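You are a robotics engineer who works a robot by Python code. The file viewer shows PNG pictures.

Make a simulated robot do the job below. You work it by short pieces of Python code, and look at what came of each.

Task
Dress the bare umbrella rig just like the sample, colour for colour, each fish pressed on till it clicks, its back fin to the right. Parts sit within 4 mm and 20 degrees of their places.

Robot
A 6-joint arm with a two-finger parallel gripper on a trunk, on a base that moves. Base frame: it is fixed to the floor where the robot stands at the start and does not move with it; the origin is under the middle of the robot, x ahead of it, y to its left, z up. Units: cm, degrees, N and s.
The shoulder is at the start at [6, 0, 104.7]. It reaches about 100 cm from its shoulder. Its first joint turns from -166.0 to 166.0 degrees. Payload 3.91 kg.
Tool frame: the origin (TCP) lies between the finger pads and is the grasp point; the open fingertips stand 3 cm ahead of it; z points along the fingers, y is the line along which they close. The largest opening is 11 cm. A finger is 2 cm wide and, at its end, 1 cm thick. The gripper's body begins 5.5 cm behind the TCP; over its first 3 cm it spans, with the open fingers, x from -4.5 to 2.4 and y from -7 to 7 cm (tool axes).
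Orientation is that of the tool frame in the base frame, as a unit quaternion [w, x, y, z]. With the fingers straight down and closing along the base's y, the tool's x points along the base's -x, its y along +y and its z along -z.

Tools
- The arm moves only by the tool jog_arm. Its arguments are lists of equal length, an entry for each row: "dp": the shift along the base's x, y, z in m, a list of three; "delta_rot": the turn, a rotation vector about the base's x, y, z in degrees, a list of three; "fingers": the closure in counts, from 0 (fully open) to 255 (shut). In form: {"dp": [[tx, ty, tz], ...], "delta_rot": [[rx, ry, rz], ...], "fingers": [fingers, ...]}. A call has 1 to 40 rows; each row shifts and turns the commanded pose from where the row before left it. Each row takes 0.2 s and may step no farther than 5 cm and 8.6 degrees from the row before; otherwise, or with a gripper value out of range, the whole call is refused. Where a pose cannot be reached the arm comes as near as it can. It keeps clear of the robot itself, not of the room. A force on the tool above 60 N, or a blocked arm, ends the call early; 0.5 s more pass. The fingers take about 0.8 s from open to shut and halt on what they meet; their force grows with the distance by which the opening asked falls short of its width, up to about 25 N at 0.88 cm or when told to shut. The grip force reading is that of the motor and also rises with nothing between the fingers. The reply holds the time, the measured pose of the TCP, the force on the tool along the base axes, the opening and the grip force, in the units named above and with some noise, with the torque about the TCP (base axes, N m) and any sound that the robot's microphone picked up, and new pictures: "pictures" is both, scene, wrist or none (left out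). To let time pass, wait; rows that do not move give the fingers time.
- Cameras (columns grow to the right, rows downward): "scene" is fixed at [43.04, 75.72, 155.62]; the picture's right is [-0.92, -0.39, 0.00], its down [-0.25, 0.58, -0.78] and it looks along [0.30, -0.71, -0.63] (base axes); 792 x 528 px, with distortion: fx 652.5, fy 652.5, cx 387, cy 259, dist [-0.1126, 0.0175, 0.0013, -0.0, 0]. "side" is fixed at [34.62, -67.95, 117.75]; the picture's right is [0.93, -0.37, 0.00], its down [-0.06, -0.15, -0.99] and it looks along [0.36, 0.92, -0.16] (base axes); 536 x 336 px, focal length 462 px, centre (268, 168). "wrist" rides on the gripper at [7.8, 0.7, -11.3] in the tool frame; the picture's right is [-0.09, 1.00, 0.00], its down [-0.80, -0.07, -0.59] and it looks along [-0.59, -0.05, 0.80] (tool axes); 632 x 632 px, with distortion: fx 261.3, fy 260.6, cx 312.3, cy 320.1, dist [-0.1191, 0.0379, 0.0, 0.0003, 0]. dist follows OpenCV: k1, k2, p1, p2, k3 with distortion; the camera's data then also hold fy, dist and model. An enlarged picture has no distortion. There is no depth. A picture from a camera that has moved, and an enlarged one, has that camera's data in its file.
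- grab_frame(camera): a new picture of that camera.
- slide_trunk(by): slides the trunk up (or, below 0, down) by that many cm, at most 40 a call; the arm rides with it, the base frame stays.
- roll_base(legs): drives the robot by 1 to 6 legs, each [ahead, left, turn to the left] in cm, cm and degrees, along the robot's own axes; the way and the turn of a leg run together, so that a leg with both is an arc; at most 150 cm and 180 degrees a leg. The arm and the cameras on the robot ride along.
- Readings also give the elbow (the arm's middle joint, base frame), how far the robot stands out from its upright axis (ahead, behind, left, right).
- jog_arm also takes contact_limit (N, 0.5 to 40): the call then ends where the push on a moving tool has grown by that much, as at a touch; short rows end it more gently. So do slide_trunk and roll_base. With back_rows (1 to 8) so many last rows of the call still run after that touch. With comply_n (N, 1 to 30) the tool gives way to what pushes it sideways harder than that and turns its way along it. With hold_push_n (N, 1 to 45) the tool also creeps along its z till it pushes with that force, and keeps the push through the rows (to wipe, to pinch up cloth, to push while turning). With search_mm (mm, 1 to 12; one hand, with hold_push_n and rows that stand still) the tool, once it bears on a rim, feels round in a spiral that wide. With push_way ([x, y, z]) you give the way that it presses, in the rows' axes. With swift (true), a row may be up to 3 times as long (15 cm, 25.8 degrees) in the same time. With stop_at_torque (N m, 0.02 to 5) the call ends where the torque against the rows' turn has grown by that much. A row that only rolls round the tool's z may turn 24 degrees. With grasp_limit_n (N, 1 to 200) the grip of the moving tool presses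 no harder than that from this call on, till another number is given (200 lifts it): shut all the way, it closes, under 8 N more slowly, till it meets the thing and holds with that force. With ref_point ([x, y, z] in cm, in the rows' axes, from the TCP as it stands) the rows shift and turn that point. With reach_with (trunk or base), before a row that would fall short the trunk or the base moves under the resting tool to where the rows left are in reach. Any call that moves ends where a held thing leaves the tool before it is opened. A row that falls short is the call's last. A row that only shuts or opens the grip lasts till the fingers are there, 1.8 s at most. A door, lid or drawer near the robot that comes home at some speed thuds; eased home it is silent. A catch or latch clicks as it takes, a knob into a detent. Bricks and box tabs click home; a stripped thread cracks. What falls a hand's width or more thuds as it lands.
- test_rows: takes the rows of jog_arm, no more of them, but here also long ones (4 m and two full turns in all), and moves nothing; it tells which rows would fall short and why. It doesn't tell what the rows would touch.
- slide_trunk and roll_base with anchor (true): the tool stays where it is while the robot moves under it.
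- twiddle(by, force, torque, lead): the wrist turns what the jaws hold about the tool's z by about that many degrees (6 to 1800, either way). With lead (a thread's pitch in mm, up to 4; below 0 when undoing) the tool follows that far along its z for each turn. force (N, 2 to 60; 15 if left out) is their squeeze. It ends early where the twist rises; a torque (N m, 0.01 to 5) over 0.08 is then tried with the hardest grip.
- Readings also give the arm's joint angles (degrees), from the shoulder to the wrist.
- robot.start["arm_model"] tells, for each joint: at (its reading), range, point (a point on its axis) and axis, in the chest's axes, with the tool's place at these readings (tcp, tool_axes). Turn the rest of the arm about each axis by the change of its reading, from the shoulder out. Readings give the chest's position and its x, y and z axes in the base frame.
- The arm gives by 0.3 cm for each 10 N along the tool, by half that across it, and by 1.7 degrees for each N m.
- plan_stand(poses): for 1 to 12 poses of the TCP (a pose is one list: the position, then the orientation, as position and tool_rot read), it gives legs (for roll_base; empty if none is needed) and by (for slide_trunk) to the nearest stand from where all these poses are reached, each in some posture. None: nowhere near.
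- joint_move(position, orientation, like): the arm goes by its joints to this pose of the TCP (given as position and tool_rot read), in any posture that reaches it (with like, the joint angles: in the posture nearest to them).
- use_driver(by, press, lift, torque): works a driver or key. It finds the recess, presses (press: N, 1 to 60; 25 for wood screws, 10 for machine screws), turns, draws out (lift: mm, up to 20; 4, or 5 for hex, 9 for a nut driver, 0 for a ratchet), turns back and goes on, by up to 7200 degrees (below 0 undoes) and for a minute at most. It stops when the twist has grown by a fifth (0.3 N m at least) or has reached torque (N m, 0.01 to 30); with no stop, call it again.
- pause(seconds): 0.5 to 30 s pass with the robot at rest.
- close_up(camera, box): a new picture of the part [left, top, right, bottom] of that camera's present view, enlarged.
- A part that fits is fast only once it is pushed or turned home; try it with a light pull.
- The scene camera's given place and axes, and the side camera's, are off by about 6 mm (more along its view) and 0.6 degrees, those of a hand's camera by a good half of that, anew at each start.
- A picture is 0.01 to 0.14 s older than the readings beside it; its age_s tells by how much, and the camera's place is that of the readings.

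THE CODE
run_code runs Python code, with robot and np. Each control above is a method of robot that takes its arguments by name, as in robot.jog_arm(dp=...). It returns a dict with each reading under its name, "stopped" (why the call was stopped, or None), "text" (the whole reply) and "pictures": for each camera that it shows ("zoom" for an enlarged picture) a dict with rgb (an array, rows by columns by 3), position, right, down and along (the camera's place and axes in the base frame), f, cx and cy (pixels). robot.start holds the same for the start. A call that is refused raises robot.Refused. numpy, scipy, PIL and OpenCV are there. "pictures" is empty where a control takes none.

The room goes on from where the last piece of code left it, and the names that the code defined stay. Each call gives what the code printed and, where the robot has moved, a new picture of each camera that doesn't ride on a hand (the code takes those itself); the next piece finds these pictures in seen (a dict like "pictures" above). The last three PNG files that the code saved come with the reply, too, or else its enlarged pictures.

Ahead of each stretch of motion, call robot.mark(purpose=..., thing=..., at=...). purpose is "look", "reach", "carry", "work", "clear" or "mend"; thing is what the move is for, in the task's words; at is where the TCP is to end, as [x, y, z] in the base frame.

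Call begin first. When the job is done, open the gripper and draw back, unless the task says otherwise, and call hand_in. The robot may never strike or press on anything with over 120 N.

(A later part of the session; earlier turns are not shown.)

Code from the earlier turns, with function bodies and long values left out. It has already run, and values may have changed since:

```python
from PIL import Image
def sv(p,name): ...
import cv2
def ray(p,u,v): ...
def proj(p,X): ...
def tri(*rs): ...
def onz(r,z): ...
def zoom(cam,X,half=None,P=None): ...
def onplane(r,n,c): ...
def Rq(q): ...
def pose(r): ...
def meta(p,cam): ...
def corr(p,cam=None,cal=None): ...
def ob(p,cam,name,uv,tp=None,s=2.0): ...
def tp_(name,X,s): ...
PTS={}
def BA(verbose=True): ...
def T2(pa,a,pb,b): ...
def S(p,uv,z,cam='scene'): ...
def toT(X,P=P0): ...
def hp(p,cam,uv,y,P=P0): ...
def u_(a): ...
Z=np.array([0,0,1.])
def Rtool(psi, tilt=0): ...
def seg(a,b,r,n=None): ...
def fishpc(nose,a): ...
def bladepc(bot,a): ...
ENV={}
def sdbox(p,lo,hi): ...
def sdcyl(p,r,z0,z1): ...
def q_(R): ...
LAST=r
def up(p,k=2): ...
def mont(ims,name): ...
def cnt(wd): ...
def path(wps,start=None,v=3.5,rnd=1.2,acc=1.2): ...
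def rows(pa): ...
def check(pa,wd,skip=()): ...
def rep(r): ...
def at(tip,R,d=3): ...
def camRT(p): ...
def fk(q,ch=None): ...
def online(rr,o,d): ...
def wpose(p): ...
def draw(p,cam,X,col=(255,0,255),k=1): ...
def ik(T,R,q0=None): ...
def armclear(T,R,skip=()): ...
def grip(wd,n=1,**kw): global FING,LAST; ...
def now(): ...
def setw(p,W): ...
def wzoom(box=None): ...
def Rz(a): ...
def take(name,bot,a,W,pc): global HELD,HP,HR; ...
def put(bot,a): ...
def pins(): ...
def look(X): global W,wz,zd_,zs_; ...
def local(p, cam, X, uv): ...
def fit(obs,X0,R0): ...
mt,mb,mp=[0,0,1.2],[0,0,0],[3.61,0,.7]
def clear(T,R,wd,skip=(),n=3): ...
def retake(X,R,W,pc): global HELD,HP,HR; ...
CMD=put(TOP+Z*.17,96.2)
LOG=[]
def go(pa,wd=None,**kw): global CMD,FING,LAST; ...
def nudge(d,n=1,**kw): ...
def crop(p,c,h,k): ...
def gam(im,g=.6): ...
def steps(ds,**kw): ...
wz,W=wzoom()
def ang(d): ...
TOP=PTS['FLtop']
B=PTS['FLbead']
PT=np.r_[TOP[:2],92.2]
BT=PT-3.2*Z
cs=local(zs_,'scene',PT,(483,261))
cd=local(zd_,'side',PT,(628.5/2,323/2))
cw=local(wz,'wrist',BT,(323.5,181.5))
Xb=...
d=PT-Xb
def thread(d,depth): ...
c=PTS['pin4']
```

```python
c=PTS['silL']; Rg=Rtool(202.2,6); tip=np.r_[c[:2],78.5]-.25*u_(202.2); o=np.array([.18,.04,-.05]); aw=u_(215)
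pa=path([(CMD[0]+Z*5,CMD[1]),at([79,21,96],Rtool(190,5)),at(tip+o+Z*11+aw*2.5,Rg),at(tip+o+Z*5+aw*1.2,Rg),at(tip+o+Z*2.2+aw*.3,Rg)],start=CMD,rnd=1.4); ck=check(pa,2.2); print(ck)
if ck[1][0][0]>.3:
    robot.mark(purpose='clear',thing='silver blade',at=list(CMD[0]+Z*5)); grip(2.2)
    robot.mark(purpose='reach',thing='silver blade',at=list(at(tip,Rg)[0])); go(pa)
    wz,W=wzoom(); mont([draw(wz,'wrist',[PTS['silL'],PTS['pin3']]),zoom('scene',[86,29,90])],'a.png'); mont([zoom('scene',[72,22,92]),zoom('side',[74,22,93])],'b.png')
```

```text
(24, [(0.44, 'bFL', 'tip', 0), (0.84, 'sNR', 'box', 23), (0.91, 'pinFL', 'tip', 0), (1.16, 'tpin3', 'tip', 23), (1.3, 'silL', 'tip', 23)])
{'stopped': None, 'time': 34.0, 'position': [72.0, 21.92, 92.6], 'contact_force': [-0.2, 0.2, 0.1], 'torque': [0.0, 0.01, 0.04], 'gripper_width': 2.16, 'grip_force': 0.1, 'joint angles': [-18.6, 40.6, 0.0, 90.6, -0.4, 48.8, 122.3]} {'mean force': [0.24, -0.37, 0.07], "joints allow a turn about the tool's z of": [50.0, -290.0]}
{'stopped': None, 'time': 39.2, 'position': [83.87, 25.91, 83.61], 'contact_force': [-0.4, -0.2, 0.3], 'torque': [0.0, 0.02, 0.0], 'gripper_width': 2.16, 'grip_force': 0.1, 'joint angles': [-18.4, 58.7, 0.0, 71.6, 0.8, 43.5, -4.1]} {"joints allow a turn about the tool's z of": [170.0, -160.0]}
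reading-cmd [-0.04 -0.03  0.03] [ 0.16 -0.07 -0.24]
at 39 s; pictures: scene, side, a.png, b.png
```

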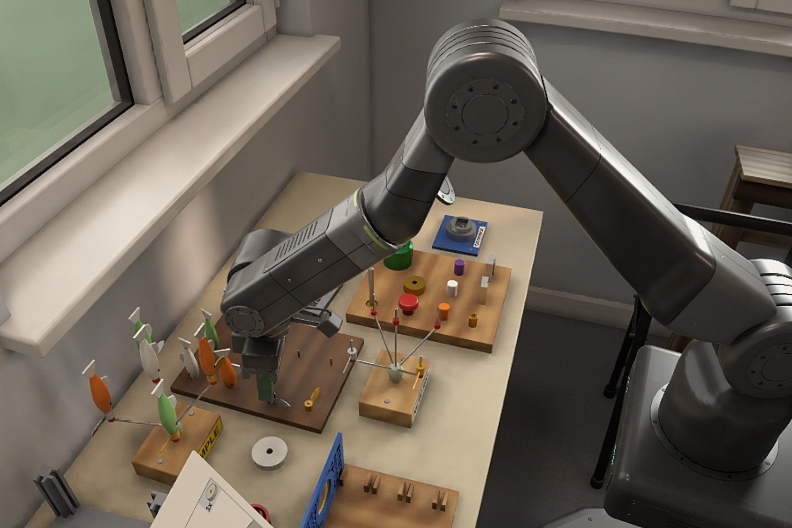

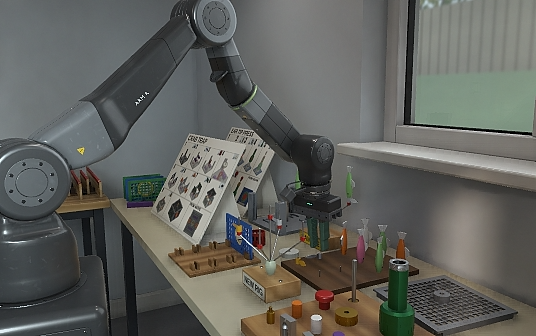

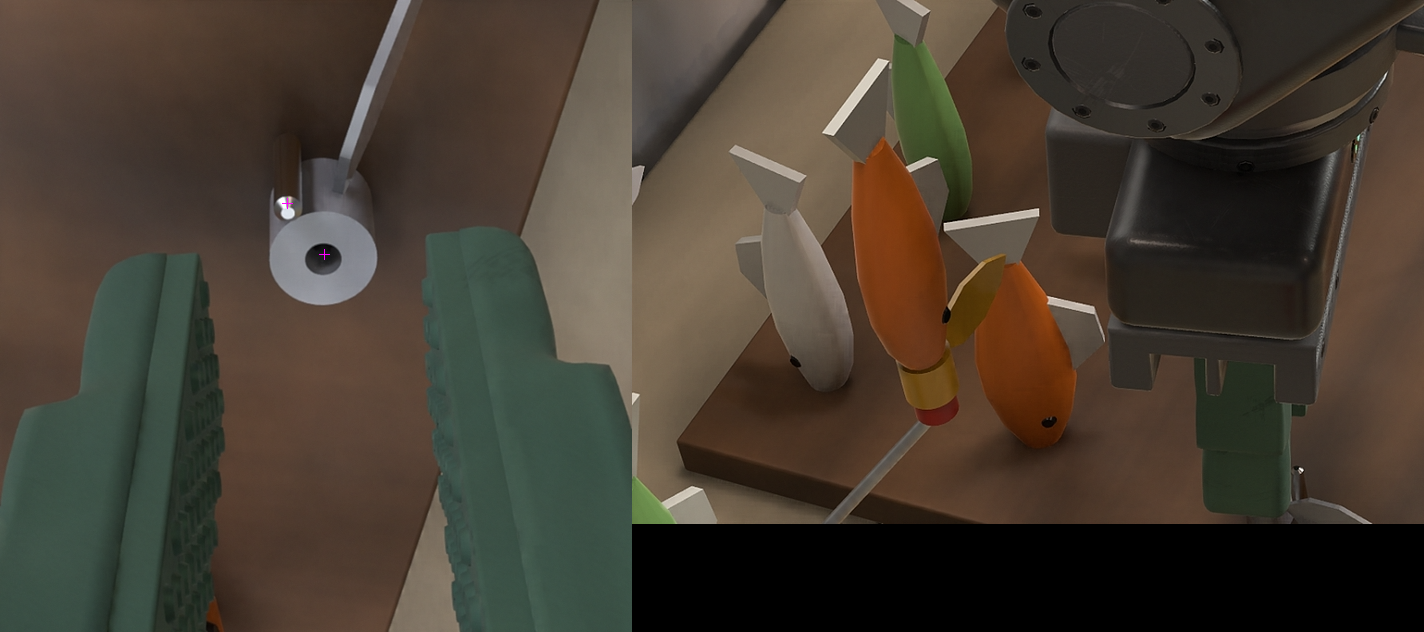

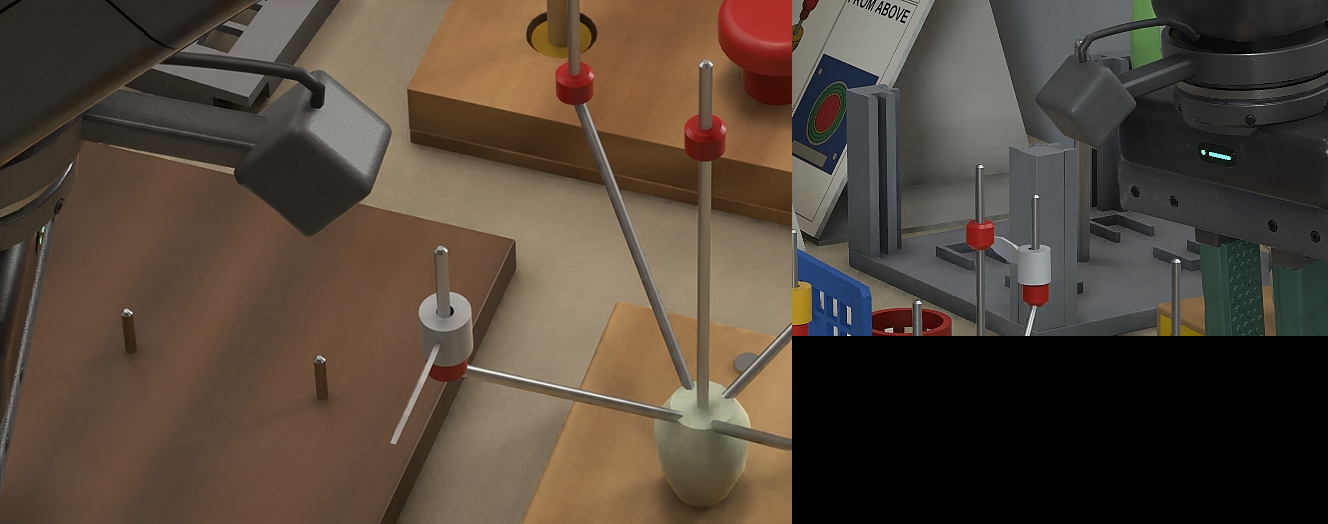

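```python
ob(wz,'wrist','silL',(323.5,259),s=6)
wc_=setw(wz,CMD); c=S(wc_,(323.5,259),79.36,'wrist'); p2=S(wc_,(288,212),79.66,'wrist'); print(c,p2,Rtool(202.2).T@(p2-c))
tip=np.r_[c[:2],78.5]-.25*u_(202.2)
go(path([at(tip+Z*1.2,Rg),at(tip,Rg)],start=CMD,v=.6,acc=.4,rnd=.1),contact_limit=4)
if not LAST['stopped']: grip(0,grasp_limit_n=20)
wz,W=wzoom(); mont([wz,zoom('side',tip,10)],'a.png')
```

```text
[84.15 26.13 79.36] [83.53 25.53 79.66] [ 0.8  -0.32 -0.3 ]
{'stopped': None, 'time': 40.7, 'position': [83.96, 25.99, 81.43], 'contact_force': [-0.8, -0.2, 0.1], 'torque': [0.03, -0.02, 0.02], 'gripper_width': 2.16, 'grip_force': 0.1, 'joint angles': [-18.4, 60.9, 0.0, 71.4, 0.8, 41.5, -4.1]} {"joints allow a turn about the tool's z of": [170.0, -160.0]}
reading-cmd [-0.16 -0.05  0.02] [ 0.23 -0.05 -0.25]
{'stopped': None, 'time': 41.9, 'position': [83.92, 26.08, 81.53], 'contact_force': [0.1, 0.4, 0.1], 'torque': [0.02, -0.01, 0.03], 'gripper_width': 1.07, 'grip_force': 17.8, 'joint angles': [-18.5, 61.0, 0.0, 71.1, 0.7, 41.9, -3.9]} {'mean force': [-0.03, -0.18, 0.02], "joints allow a turn about the tool's z of": [170.0, -160.0]}
at 42 s; pictures: scene, side, a.png
```

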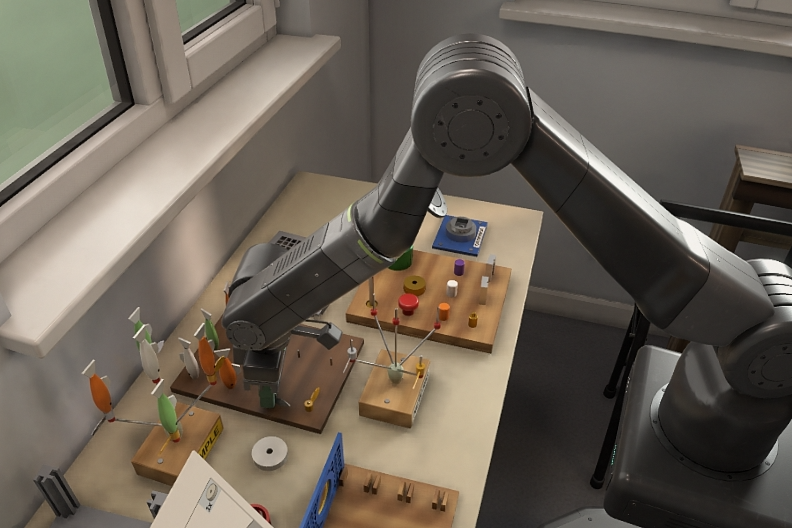

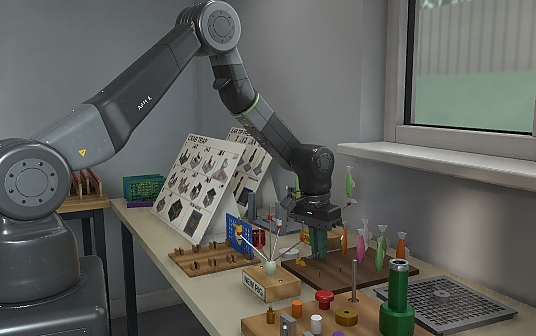

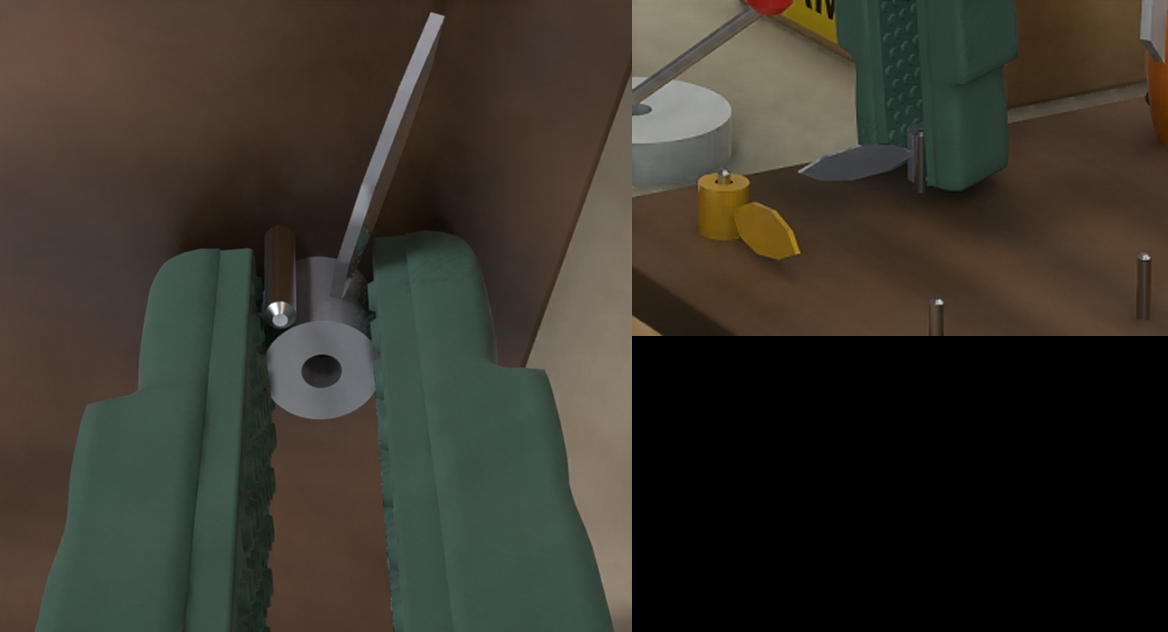

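```python
top=S(wz,(321.5,371),79.39,'wrist'); a=ang(S(wz,(437,14),78.89,'wrist')-top); print(top,a)
take('silL',top-1.2*Z,a,W,bladepc)
TOP=PTS['FRtop']; B=PTS['FRbead']; PT=np.r_[TOP[:2],92.2]; BT=PT-3.2*Z
ref_s=zoom('scene',TOP,12); ref_d=zoom('side',TOP,12)
e=put(PT+Z*.4,-83.8)
pa=path([(CMD[0]+Z*2.6,CMD[1]),(CMD[0]+Z*6+aw*1.5,CMD[1]),(CMD[0]+Z*12+aw*3,CMD[1]),(e[0]+[3,2,5],Rtool(280,6)),(e[0]+[0,0,3],e[1]),e],start=CMD,rnd=.8); ck=check(pa,1.1); print(ck, clear(e[0]-Z*3.6,e[1],2.2))
robot.mark(purpose='carry',thing='silver blade',at=list(e[0]-Z*3.6))
if min(x[0] for x in ck[1] if x[1] not in('tpin3','pinFR'))>.4:
    go(pa+[pa[-1]]); look(TOP); mont([ref_s,ref_d],'c.png')
```

```text
[84.15 26.18 79.39] -179.23671499857593
in hand [0.07 0.01 3.37]
(20, [(0.13, 'tpin3', 'tip', 0), (0.3, 'pinFR', 'held', 19), (0.37, 'tpin3', 'held', 0), (0.67, 'sNR', 'box', 1), (0.85, 'pinFR', 'tip', 19)]) [(0.85, 'pinFR', 'tip'), (4.47, 'pinC', 'box'), (6.19, 'pinNR', 'tip')]
{'stopped': None, 'time': 46.3, 'position': [73.16, 11.9, 96.16], 'contact_force': [0.0, -0.1, 0.6], 'torque': [0.0, -0.01, -0.01], 'gripper_width': 1.06, 'grip_force': 18.3, 'joint angles': [-4.2, 38.7, 0.0, 85.7, 6.5, 58.4, -116.4]} {"joints allow a turn about the tool's z of": [290.0, -50.0]}
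reading-cmd [-0.05 -0.17  0.06] [ 0.07  0.23 -0.36]
held bottom [73.   12.22 92.66] target [73.06 12.38 92.13]
at 46 s; pictures: scene, side, a.png, b.png, c.png
```

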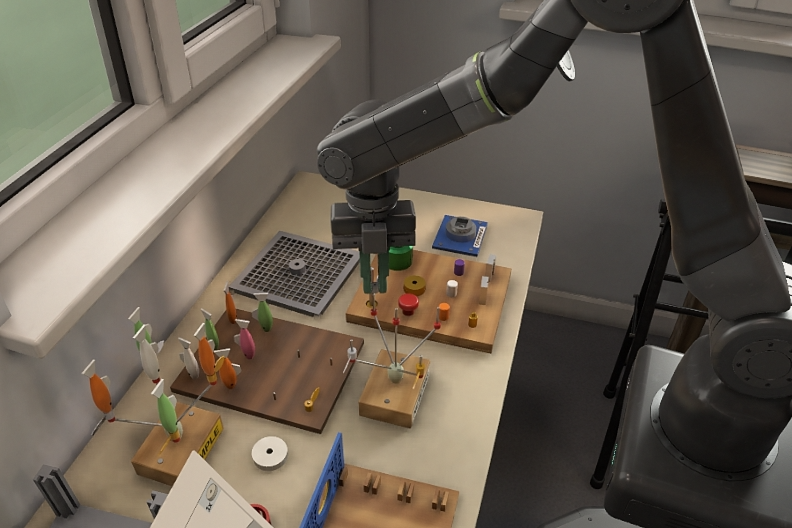

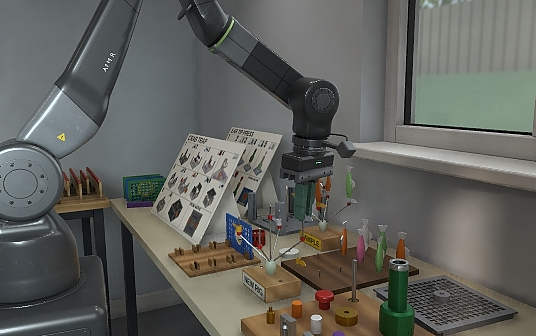

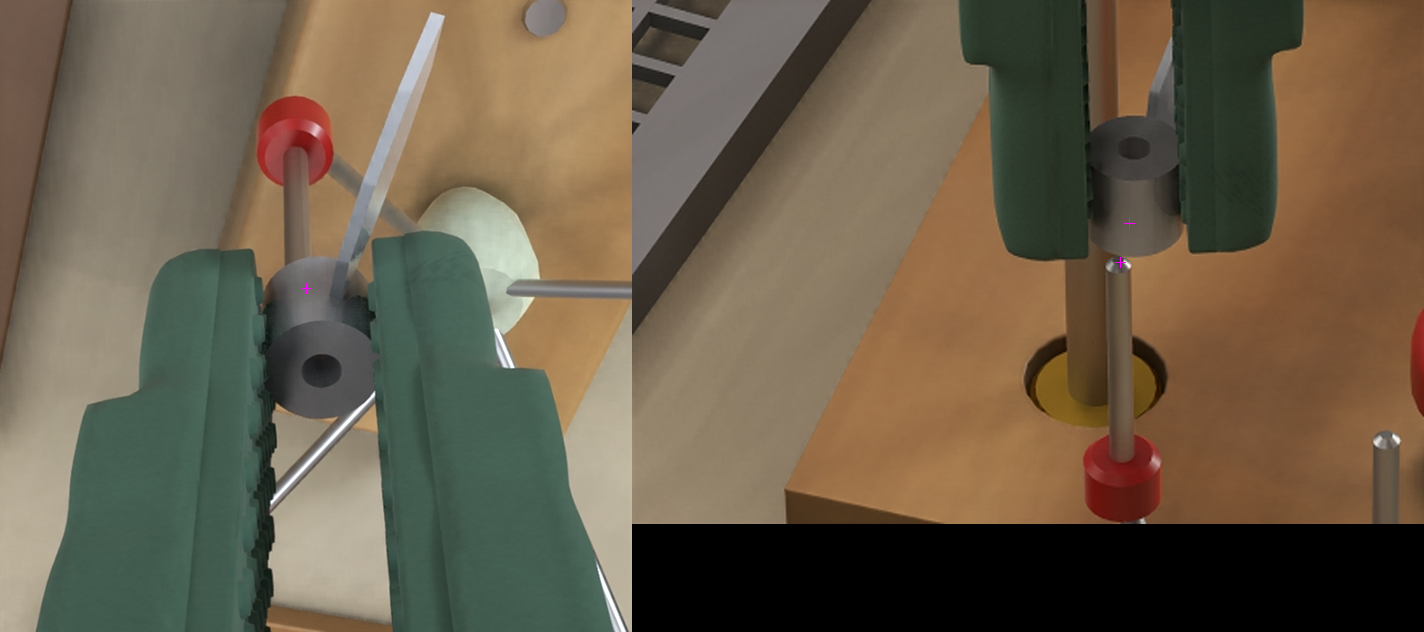

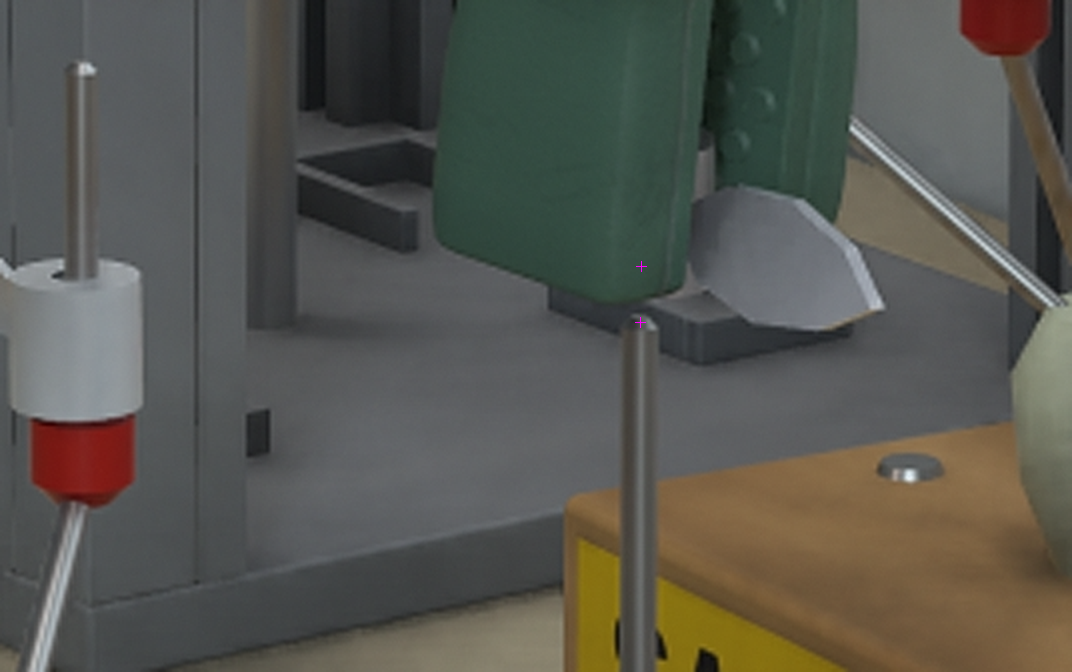

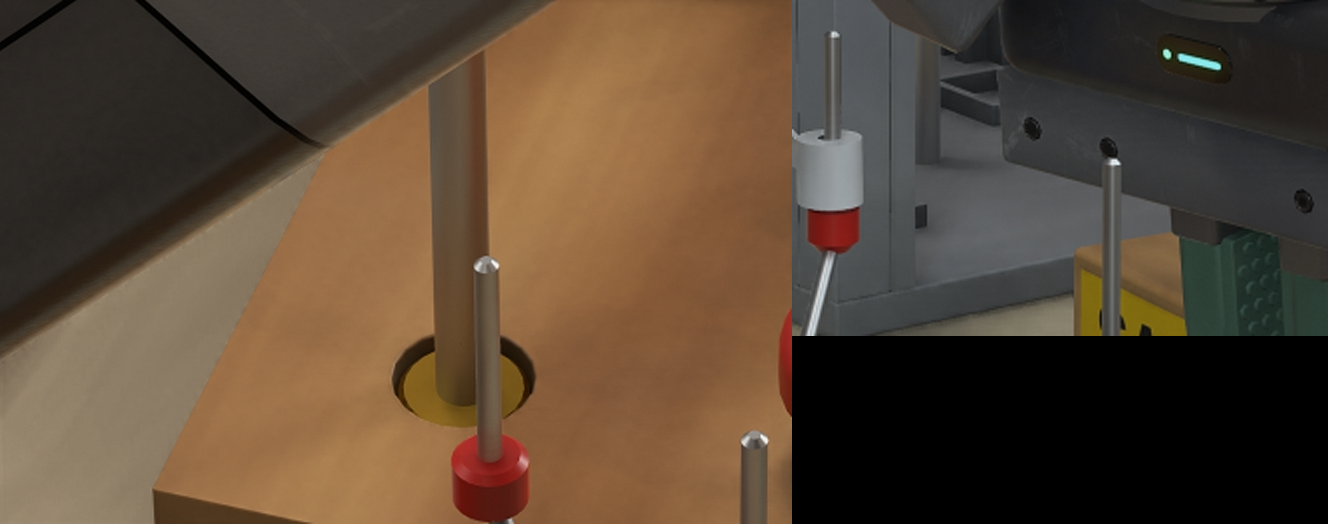

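```python
cs=local(zs_,'scene',PT,(486,260.5)); cd=local(zd_,'side',PT,(639.5/2,315/2)); cw=local(wz,'wrist',BT,(295.5,156.5))
wobs=lambda cw:[(cw,mt,(321.5,370.5),1),(cw,mb,(320.5,302),1),(cw,mp,(437,14),1)]
Xb,Rb=fit([(cs,mt,(1133.5-632,148),1),(cs,mb,(1135.5-632,225),1),(cd,mp,(880/2,308/2),2)]+wobs(cw),TOP+Z*.5,Rz(-84))
print(Xb-PT)
ob(wz,'wrist','screwR',(545,17),s=5)
nudge(PT+Z*.14-Xb); look(TOP)
```

```text
fit [72.93 12.13 92.62] axis [0.018, -0.018, 1.0] yaw -84.20927112513634 res [-0.  1. -0.  0. -1. -2.  1. -2. -1.  3. -0. -2.]
[-0.13 -0.24  0.42]
{'stopped': None, 'time': 46.8, 'position': [73.19, 11.96, 95.55], 'contact_force': [0.1, -0.1, -0.2], 'torque': [0.0, -0.01, -0.01], 'gripper_width': 1.06, 'grip_force': 18.0, 'joint angles': [-4.4, 39.1, 0.0, 85.6, 6.5, 58.2, -116.2]} {"joints allow a turn about the tool's z of": [280.0, -50.0]}
reading-cmd [-0.11 -0.31 -0.09] [ 0.05  0.26 -0.26]
held bottom [73.06 12.31 92.23] target [73.06 12.38 92.13]
at 47 s; pictures: scene, side, a.png, b.png
```

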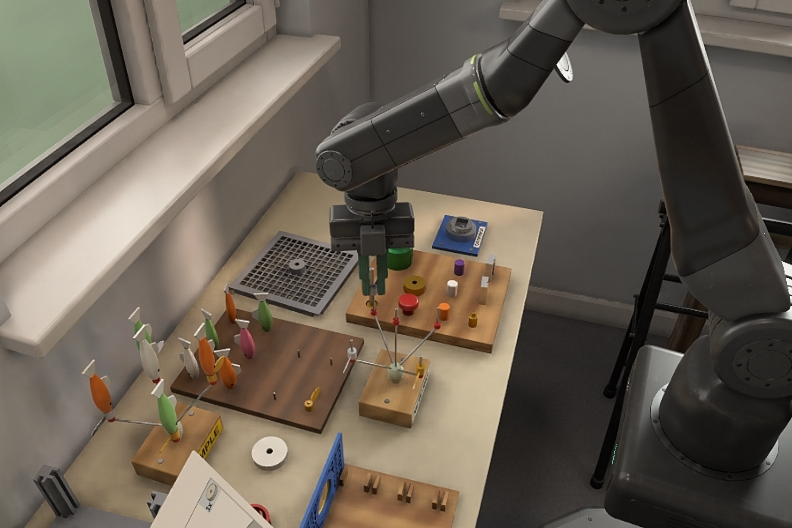

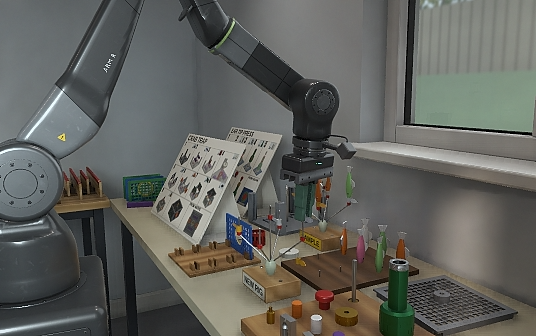

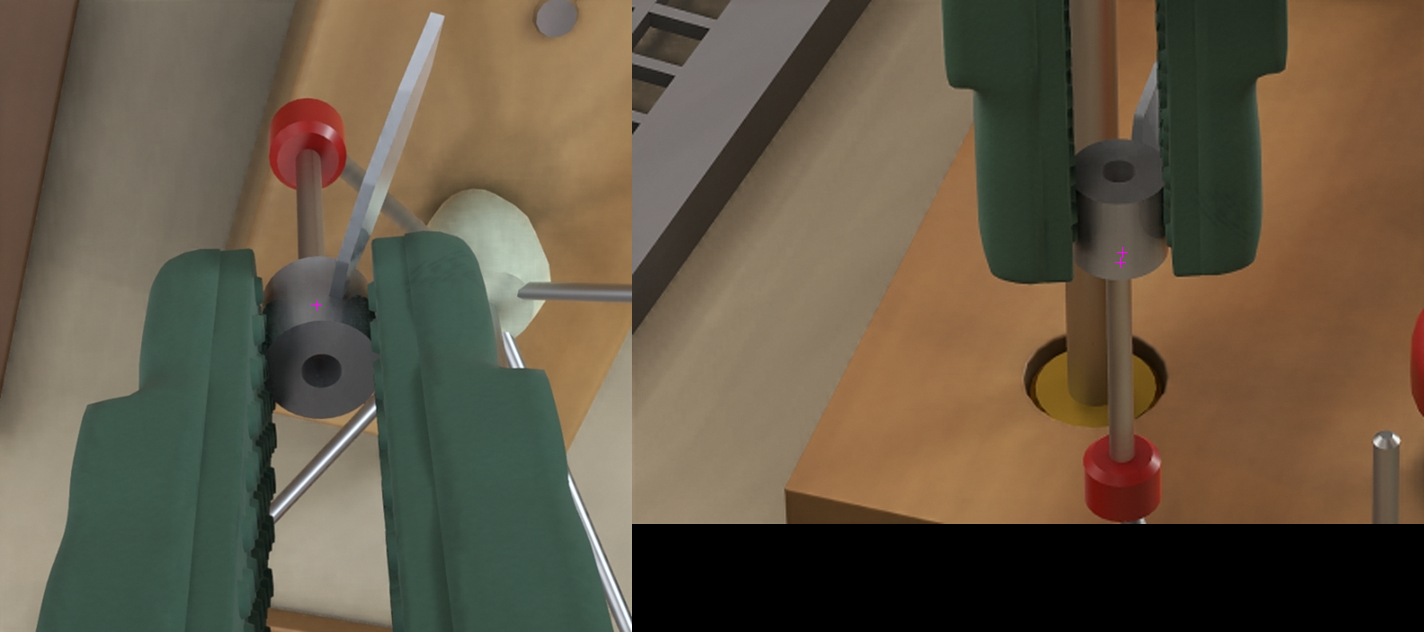

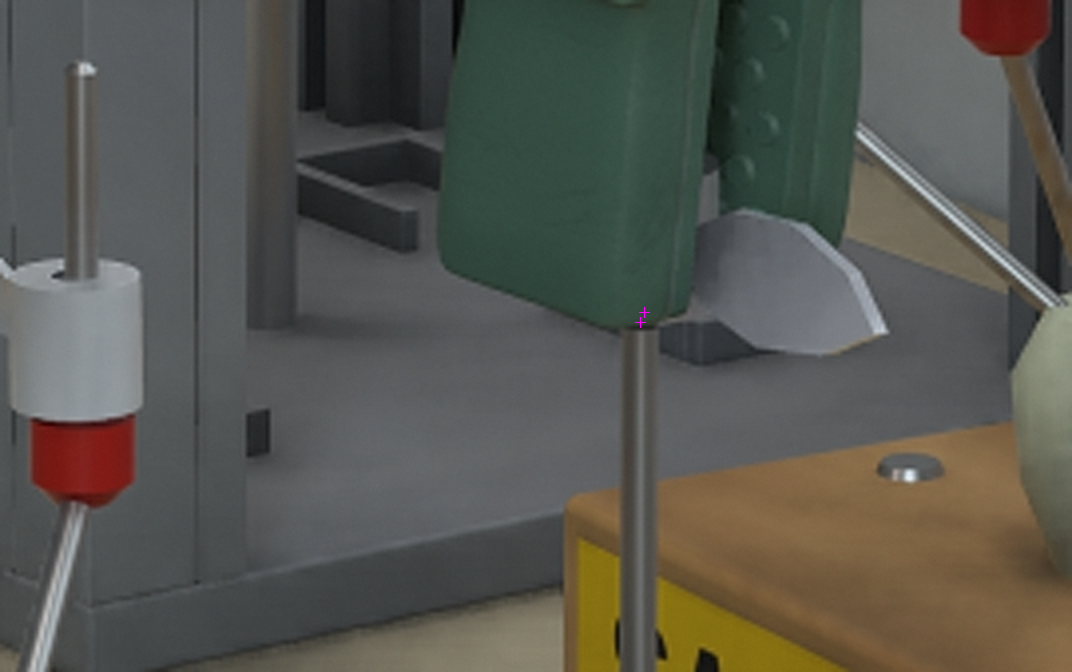

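```python
cw=local(wz,'wrist',BT,(308.5,159))
wobs=lambda cw:[(cw,mt,(321.5,370.5),1),(cw,mb,(318,302),1),(cw,mp,(437,14),1)]
Xb,Rb=fit([(cs,mt,(1118.5-632,171),1),(cs,mb,(1120.5-632,248),1),(cd,mp,(884/2,332/2),2)]+wobs(cw),TOP+Z*.5,Rz(-84))
print(Xb-PT)
def ring(X,R,r,h=0): return [X+R@np.array([r*np.cos(t),r*np.sin(t),h]) for t in np.linspace(0,2*np.pi,28,endpoint=False)]
def over(c,pts,ctr,h,k):
    u,v=np.round(proj(c,ctr)).astype(int); im=np.array(gam(crop(c,(u,v),h,k)))
    for x in pts:
        a,b=(proj(c,x)-[u-h,v-h])*k; cv2.circle(im,(int(round(a)),int(round(b))),1,(255,0,255),-1)
    return Image.fromarray(im)
def show(Xb,Rb):
    I=np.eye(3); pts=ring(Xb,Rb,.6)+ring(Xb,Rb,.6,1.2)+ring(PT,I,.15,-.08)+ring(PT,I,.15,-1.2)
    mont([over(cw,pts,PT+Z*.3,110,3),over(cs,pts,PT+Z*.3,110,3)],'a.png')
show(Xb,Rb)
```

```text
fit [73.07 12.29 92.33] axis [0.004, -0.012, 1.0] yaw -84.23294268937565 res [ 1.  2. -0. -0. -1. -2. -0. -1. -0.  2. -0. -3.]
[ 0.01 -0.08  0.13]
at 47 s; pictures: a.png
```

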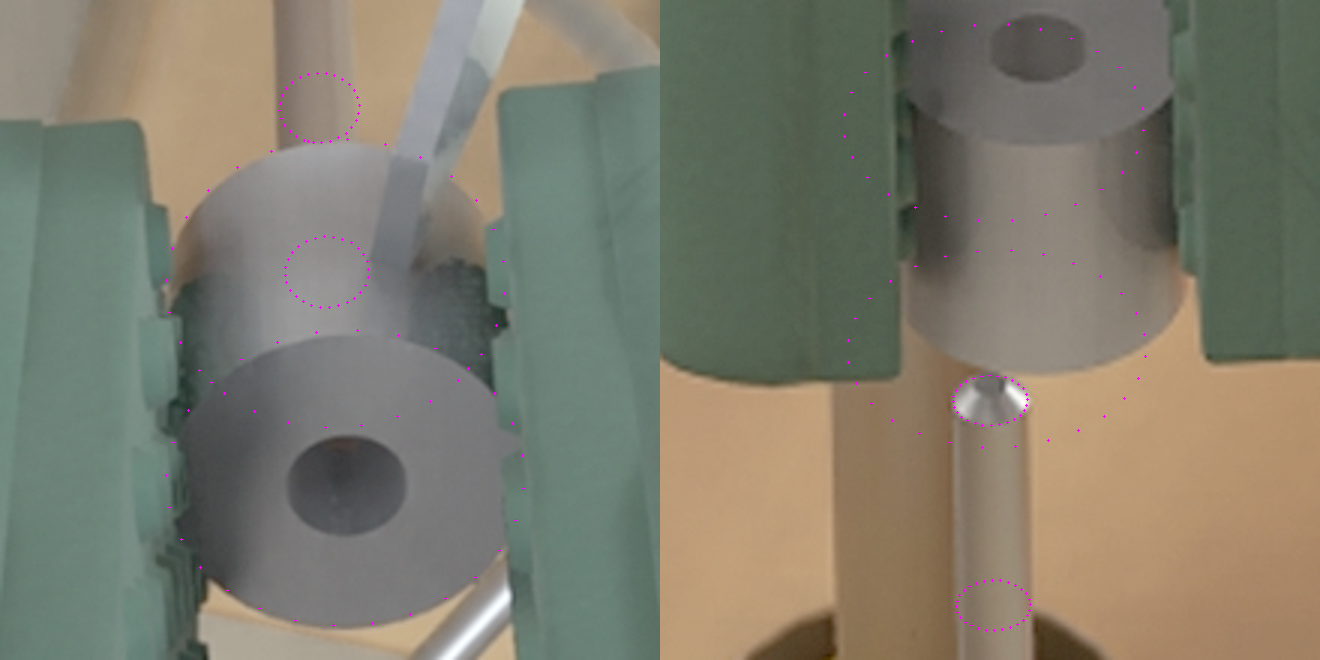

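```python
thread([.02,.09,-.13],3.17); look(B+Z*2)
```

```text
{'stopped': "stopped in row 7: the force on the tool changed by as much as was asked; the commanded pose now lies on the row's line, as far along as the tool got", 'time': 48.8, 'position': [73.37, 12.18, 94.83], 'contact_force': [-1.1, -2.9, -0.6], 'torque': [-0.05, 0.06, -0.02], 'gripper_width': 1.06, 'grip_force': 17.9, 'joint angles': [-4.7, 39.9, 0.0, 85.9, 6.4, 57.1, -116.0]} {"joints allow a turn about the tool's z of": [280.0, -50.0], 'stopped in row 7': "the force on the tool changed by as much as was asked; the commanded pose now lies on the row's line, as far along as the tool got"}
reading-cmd [-0.04 -0.18  2.42] [-0.18  0.28 -0.27]
held bottom [73.15 12.52 91.45] target [73.06 12.39 90.59]
at 49 s; pictures: scene, side, a.png, b.png
```

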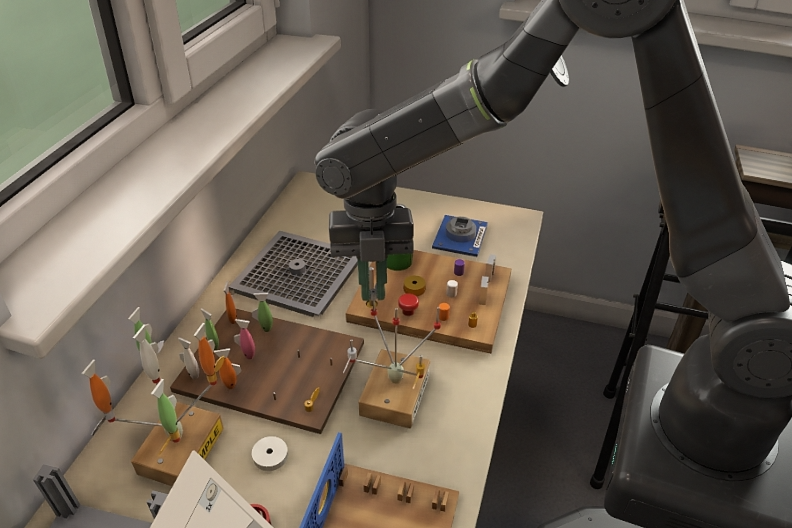

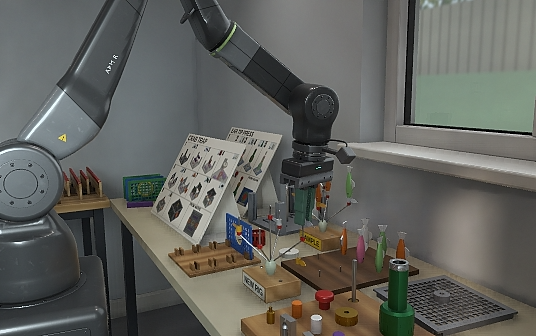

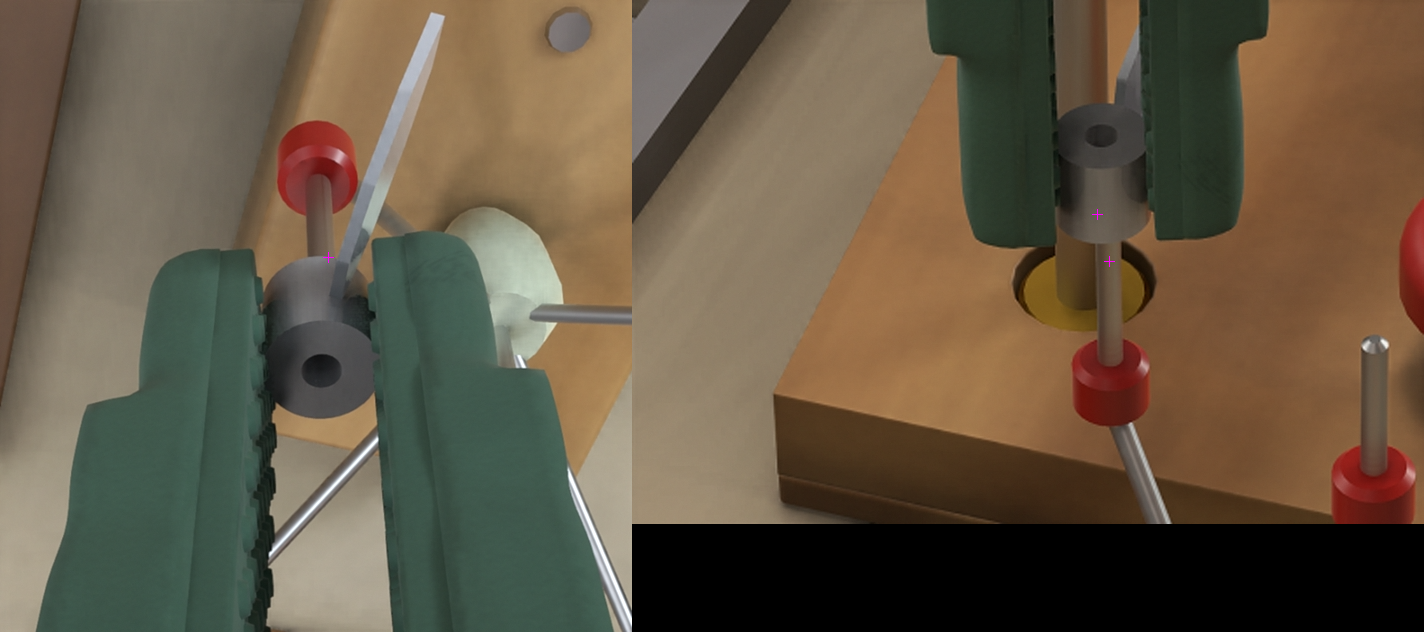

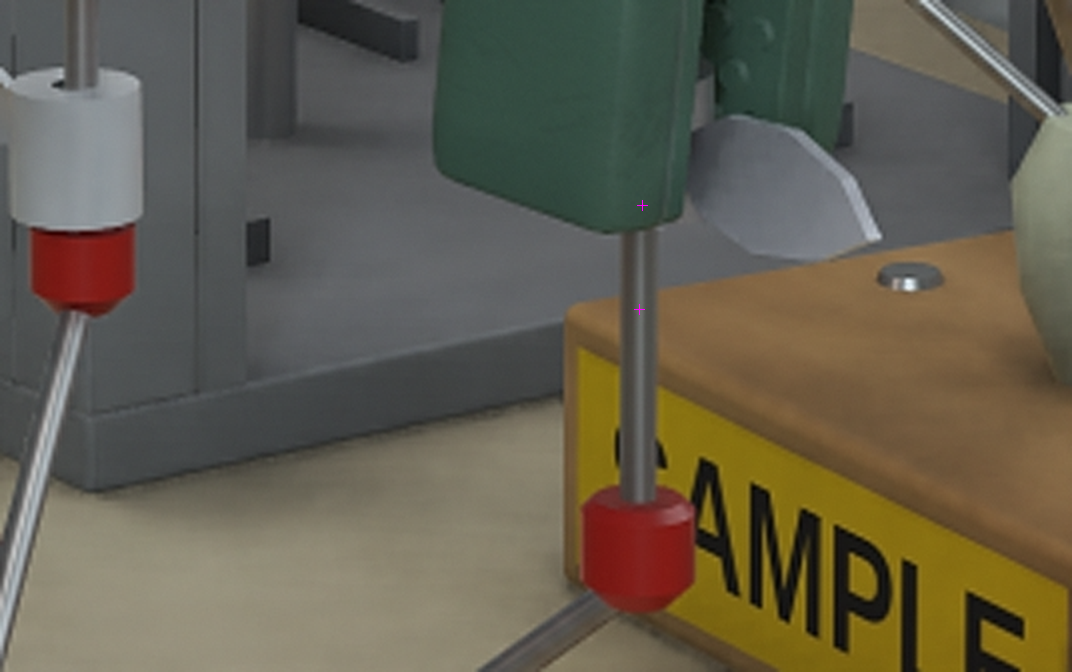

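```python
LOG.pop(); CMD=(CMD[0]+[.04,.18,0],CMD[1])
steps([[-.03,-.09,-.2]]+[[0,0,-.44]]*5,contact_limit=6); look(B+Z*2)
```

```text
{'stopped': None, 'time': 50.4, 'position': [73.27, 12.21, 92.37], 'contact_force': [-0.7, -2.3, 1.0], 'torque': [-0.08, 0.02, 0.01], 'gripper_width': 1.06, 'grip_force': 18.0, 'joint angles': [-4.6, 42.1, 0.0, 86.7, 6.7, 54.0, -116.5]} {"joints allow a turn about the tool's z of": [290.0, -50.0]}
reading-cmd [-0.11 -0.1  -0.01] [-0.11  0.23 -0.29]
held bottom [73.05 12.51 89.03] target [73.06 12.39 90.59]
at 50 s; pictures: scene, side, a.png, b.png
```

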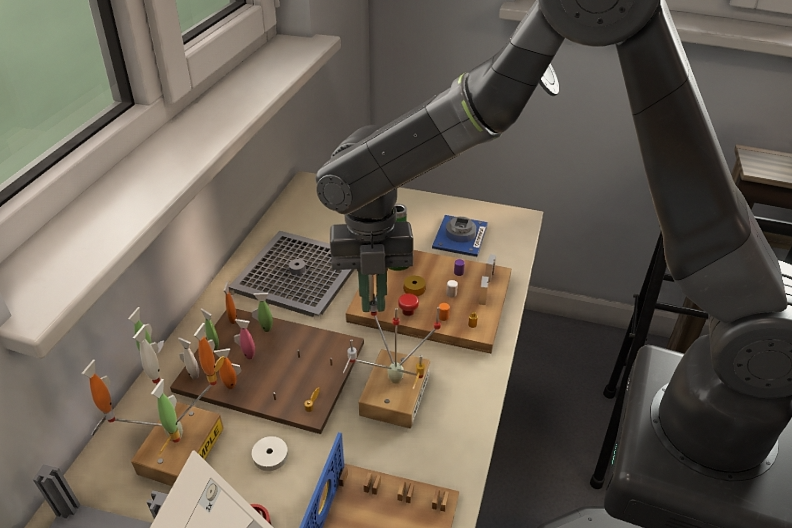

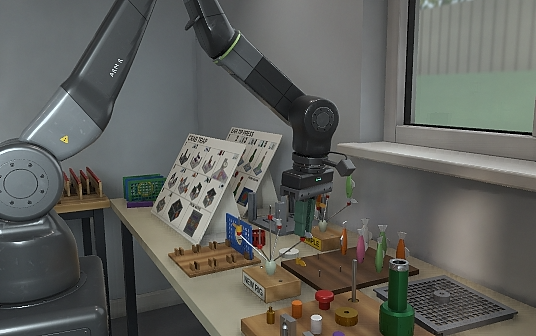

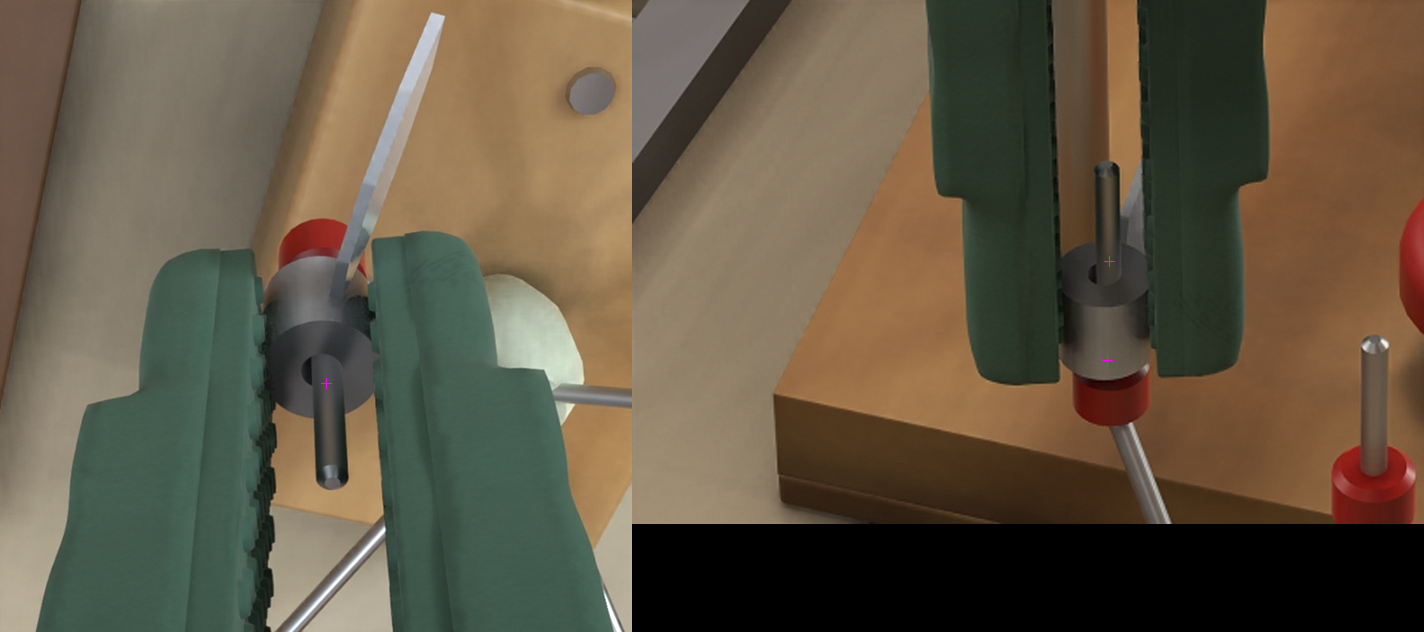

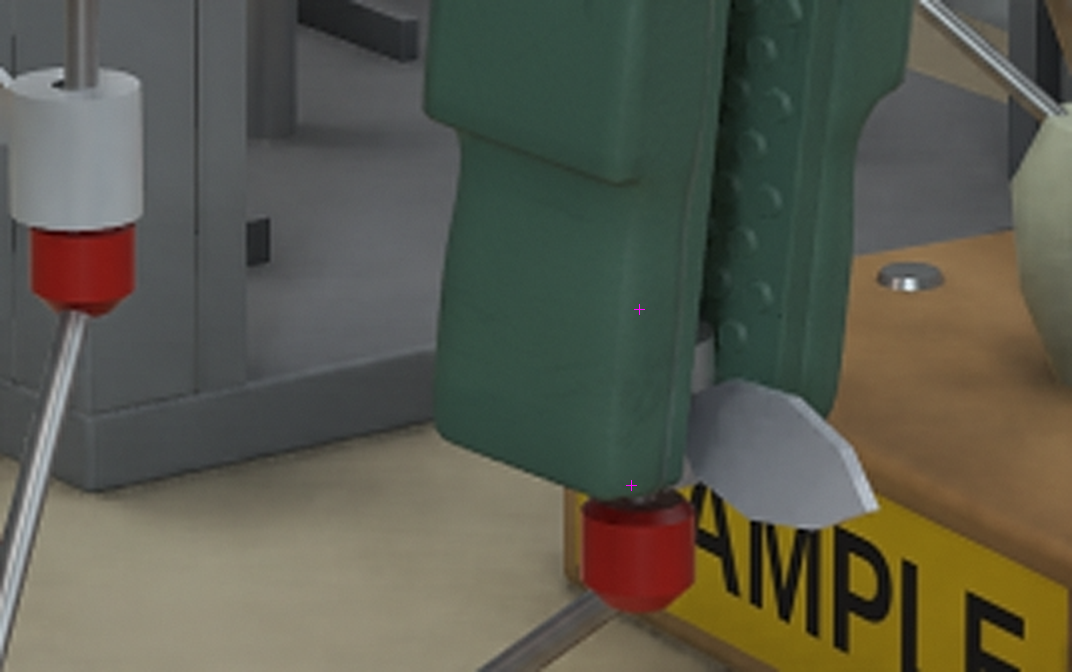

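```python
ob(wz,'wrist','FRtop',(332,480),s=6); ob(wz,'wrist','screwR',(592,92),s=5)
steps([[-.05,-.07,-.13]])
ENV['bFR']=bladepc(np.r_[TOP[:2],89.0],-83.8); HELD=None
c=PTS['pin4']; Rg=Rtool(250.5,-14); tip=np.r_[c[:2],78.6]-.05*u_(250.5); o=np.array([.1,.04,0])
pa=path([(CMD[0]+Z*6,CMD[1]),at([77.5,21,96],Rtool(262,-10)),at(tip+o+Z*13+[1,0,0],Rg),at(tip+o+Z*6+[.3,0,0],Rg),at(tip+o+Z*2.2,Rg)],start=CMD,rnd=1.4); ck=check(pa,2.2); print(ck,[armclear(*p)[2][0] for p in pa[-5:]])
if ck[1][0][0]>.2:
    robot.mark(purpose='clear',thing='silver blade',at=list(CMD[0]+Z*6)); grip(2.2)
    robot.mark(purpose='reach',thing='gold blade',at=list(at(tip,Rg)[0])); go(pa)
    wz,W=wzoom(); mont([draw(wz,'wrist',[PTS['pin4']]),zoom('scene',[70,15,90])],'a.png')
```

```text
{'stopped': None, 'time': 50.8, 'position': [73.25, 12.25, 92.31], 'contact_force': [0.0, 0.1, 0.6], 'torque': [0.0, 0.02, -0.02], 'gripper_width': 1.06, 'grip_force': 18.1, 'joint angles': [-4.5, 42.2, 0.0, 86.7, 6.9, 53.8, -116.7]} {"joints allow a turn about the tool's z of": [290.0, -50.0]}
reading-cmd [-0.04 -0.13  0.03] [-0.01  0.23 -0.32]
(15, [(0.33, 'bFR', 'tip', 0), (0.8, 'pinFR', 'tip', 0), (1.51, 'bFL', 'body', 14), (1.56, 'goldL', 'tip', 14), (2.96, 'tpin3', 'tip', 14)]) [(10.68, 'sNR', 'j5'), (8.0, 'sNR', 'j5'), (6.0, 'sNR', 'j5'), (4.98, 'sNR', 'j5'), (4.71, 'sNR', 'j5')]
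{'stopped': None, 'time': 51.8, 'position': [73.25, 12.2, 92.35], 'contact_force': [0.7, 0.2, -0.5], 'torque': [-0.02, -0.01, 0.01], 'gripper_width': 2.15, 'grip_force': 0.0, 'joint angles': [-4.5, 42.2, 0.0, 86.7, 6.9, 53.9, -116.7]} {'mean force': [0.01, 0.15, 0.27], "joints allow a turn about the tool's z of": [290.0, -50.0]}
{'stopped': None, 'time': 55.1, 'position': [78.42, 25.52, 83.67], 'contact_force': [-0.5, -0.2, -0.4], 'torque': [-0.02, -0.02, 0.05], 'gripper_width': 2.15, 'grip_force': 0.0, 'joint angles': [-23.6, 59.0, 0.0, 74.5, -12.1, 56.8, -39.1]} {"joints allow a turn about the tool's z of": [210.0, -130.0]}
reading-cmd [ 0.05 -0.13  0.03] [ 0.02  0.01 -0.14]
at 55 s; pictures: scene, side, a.png
```

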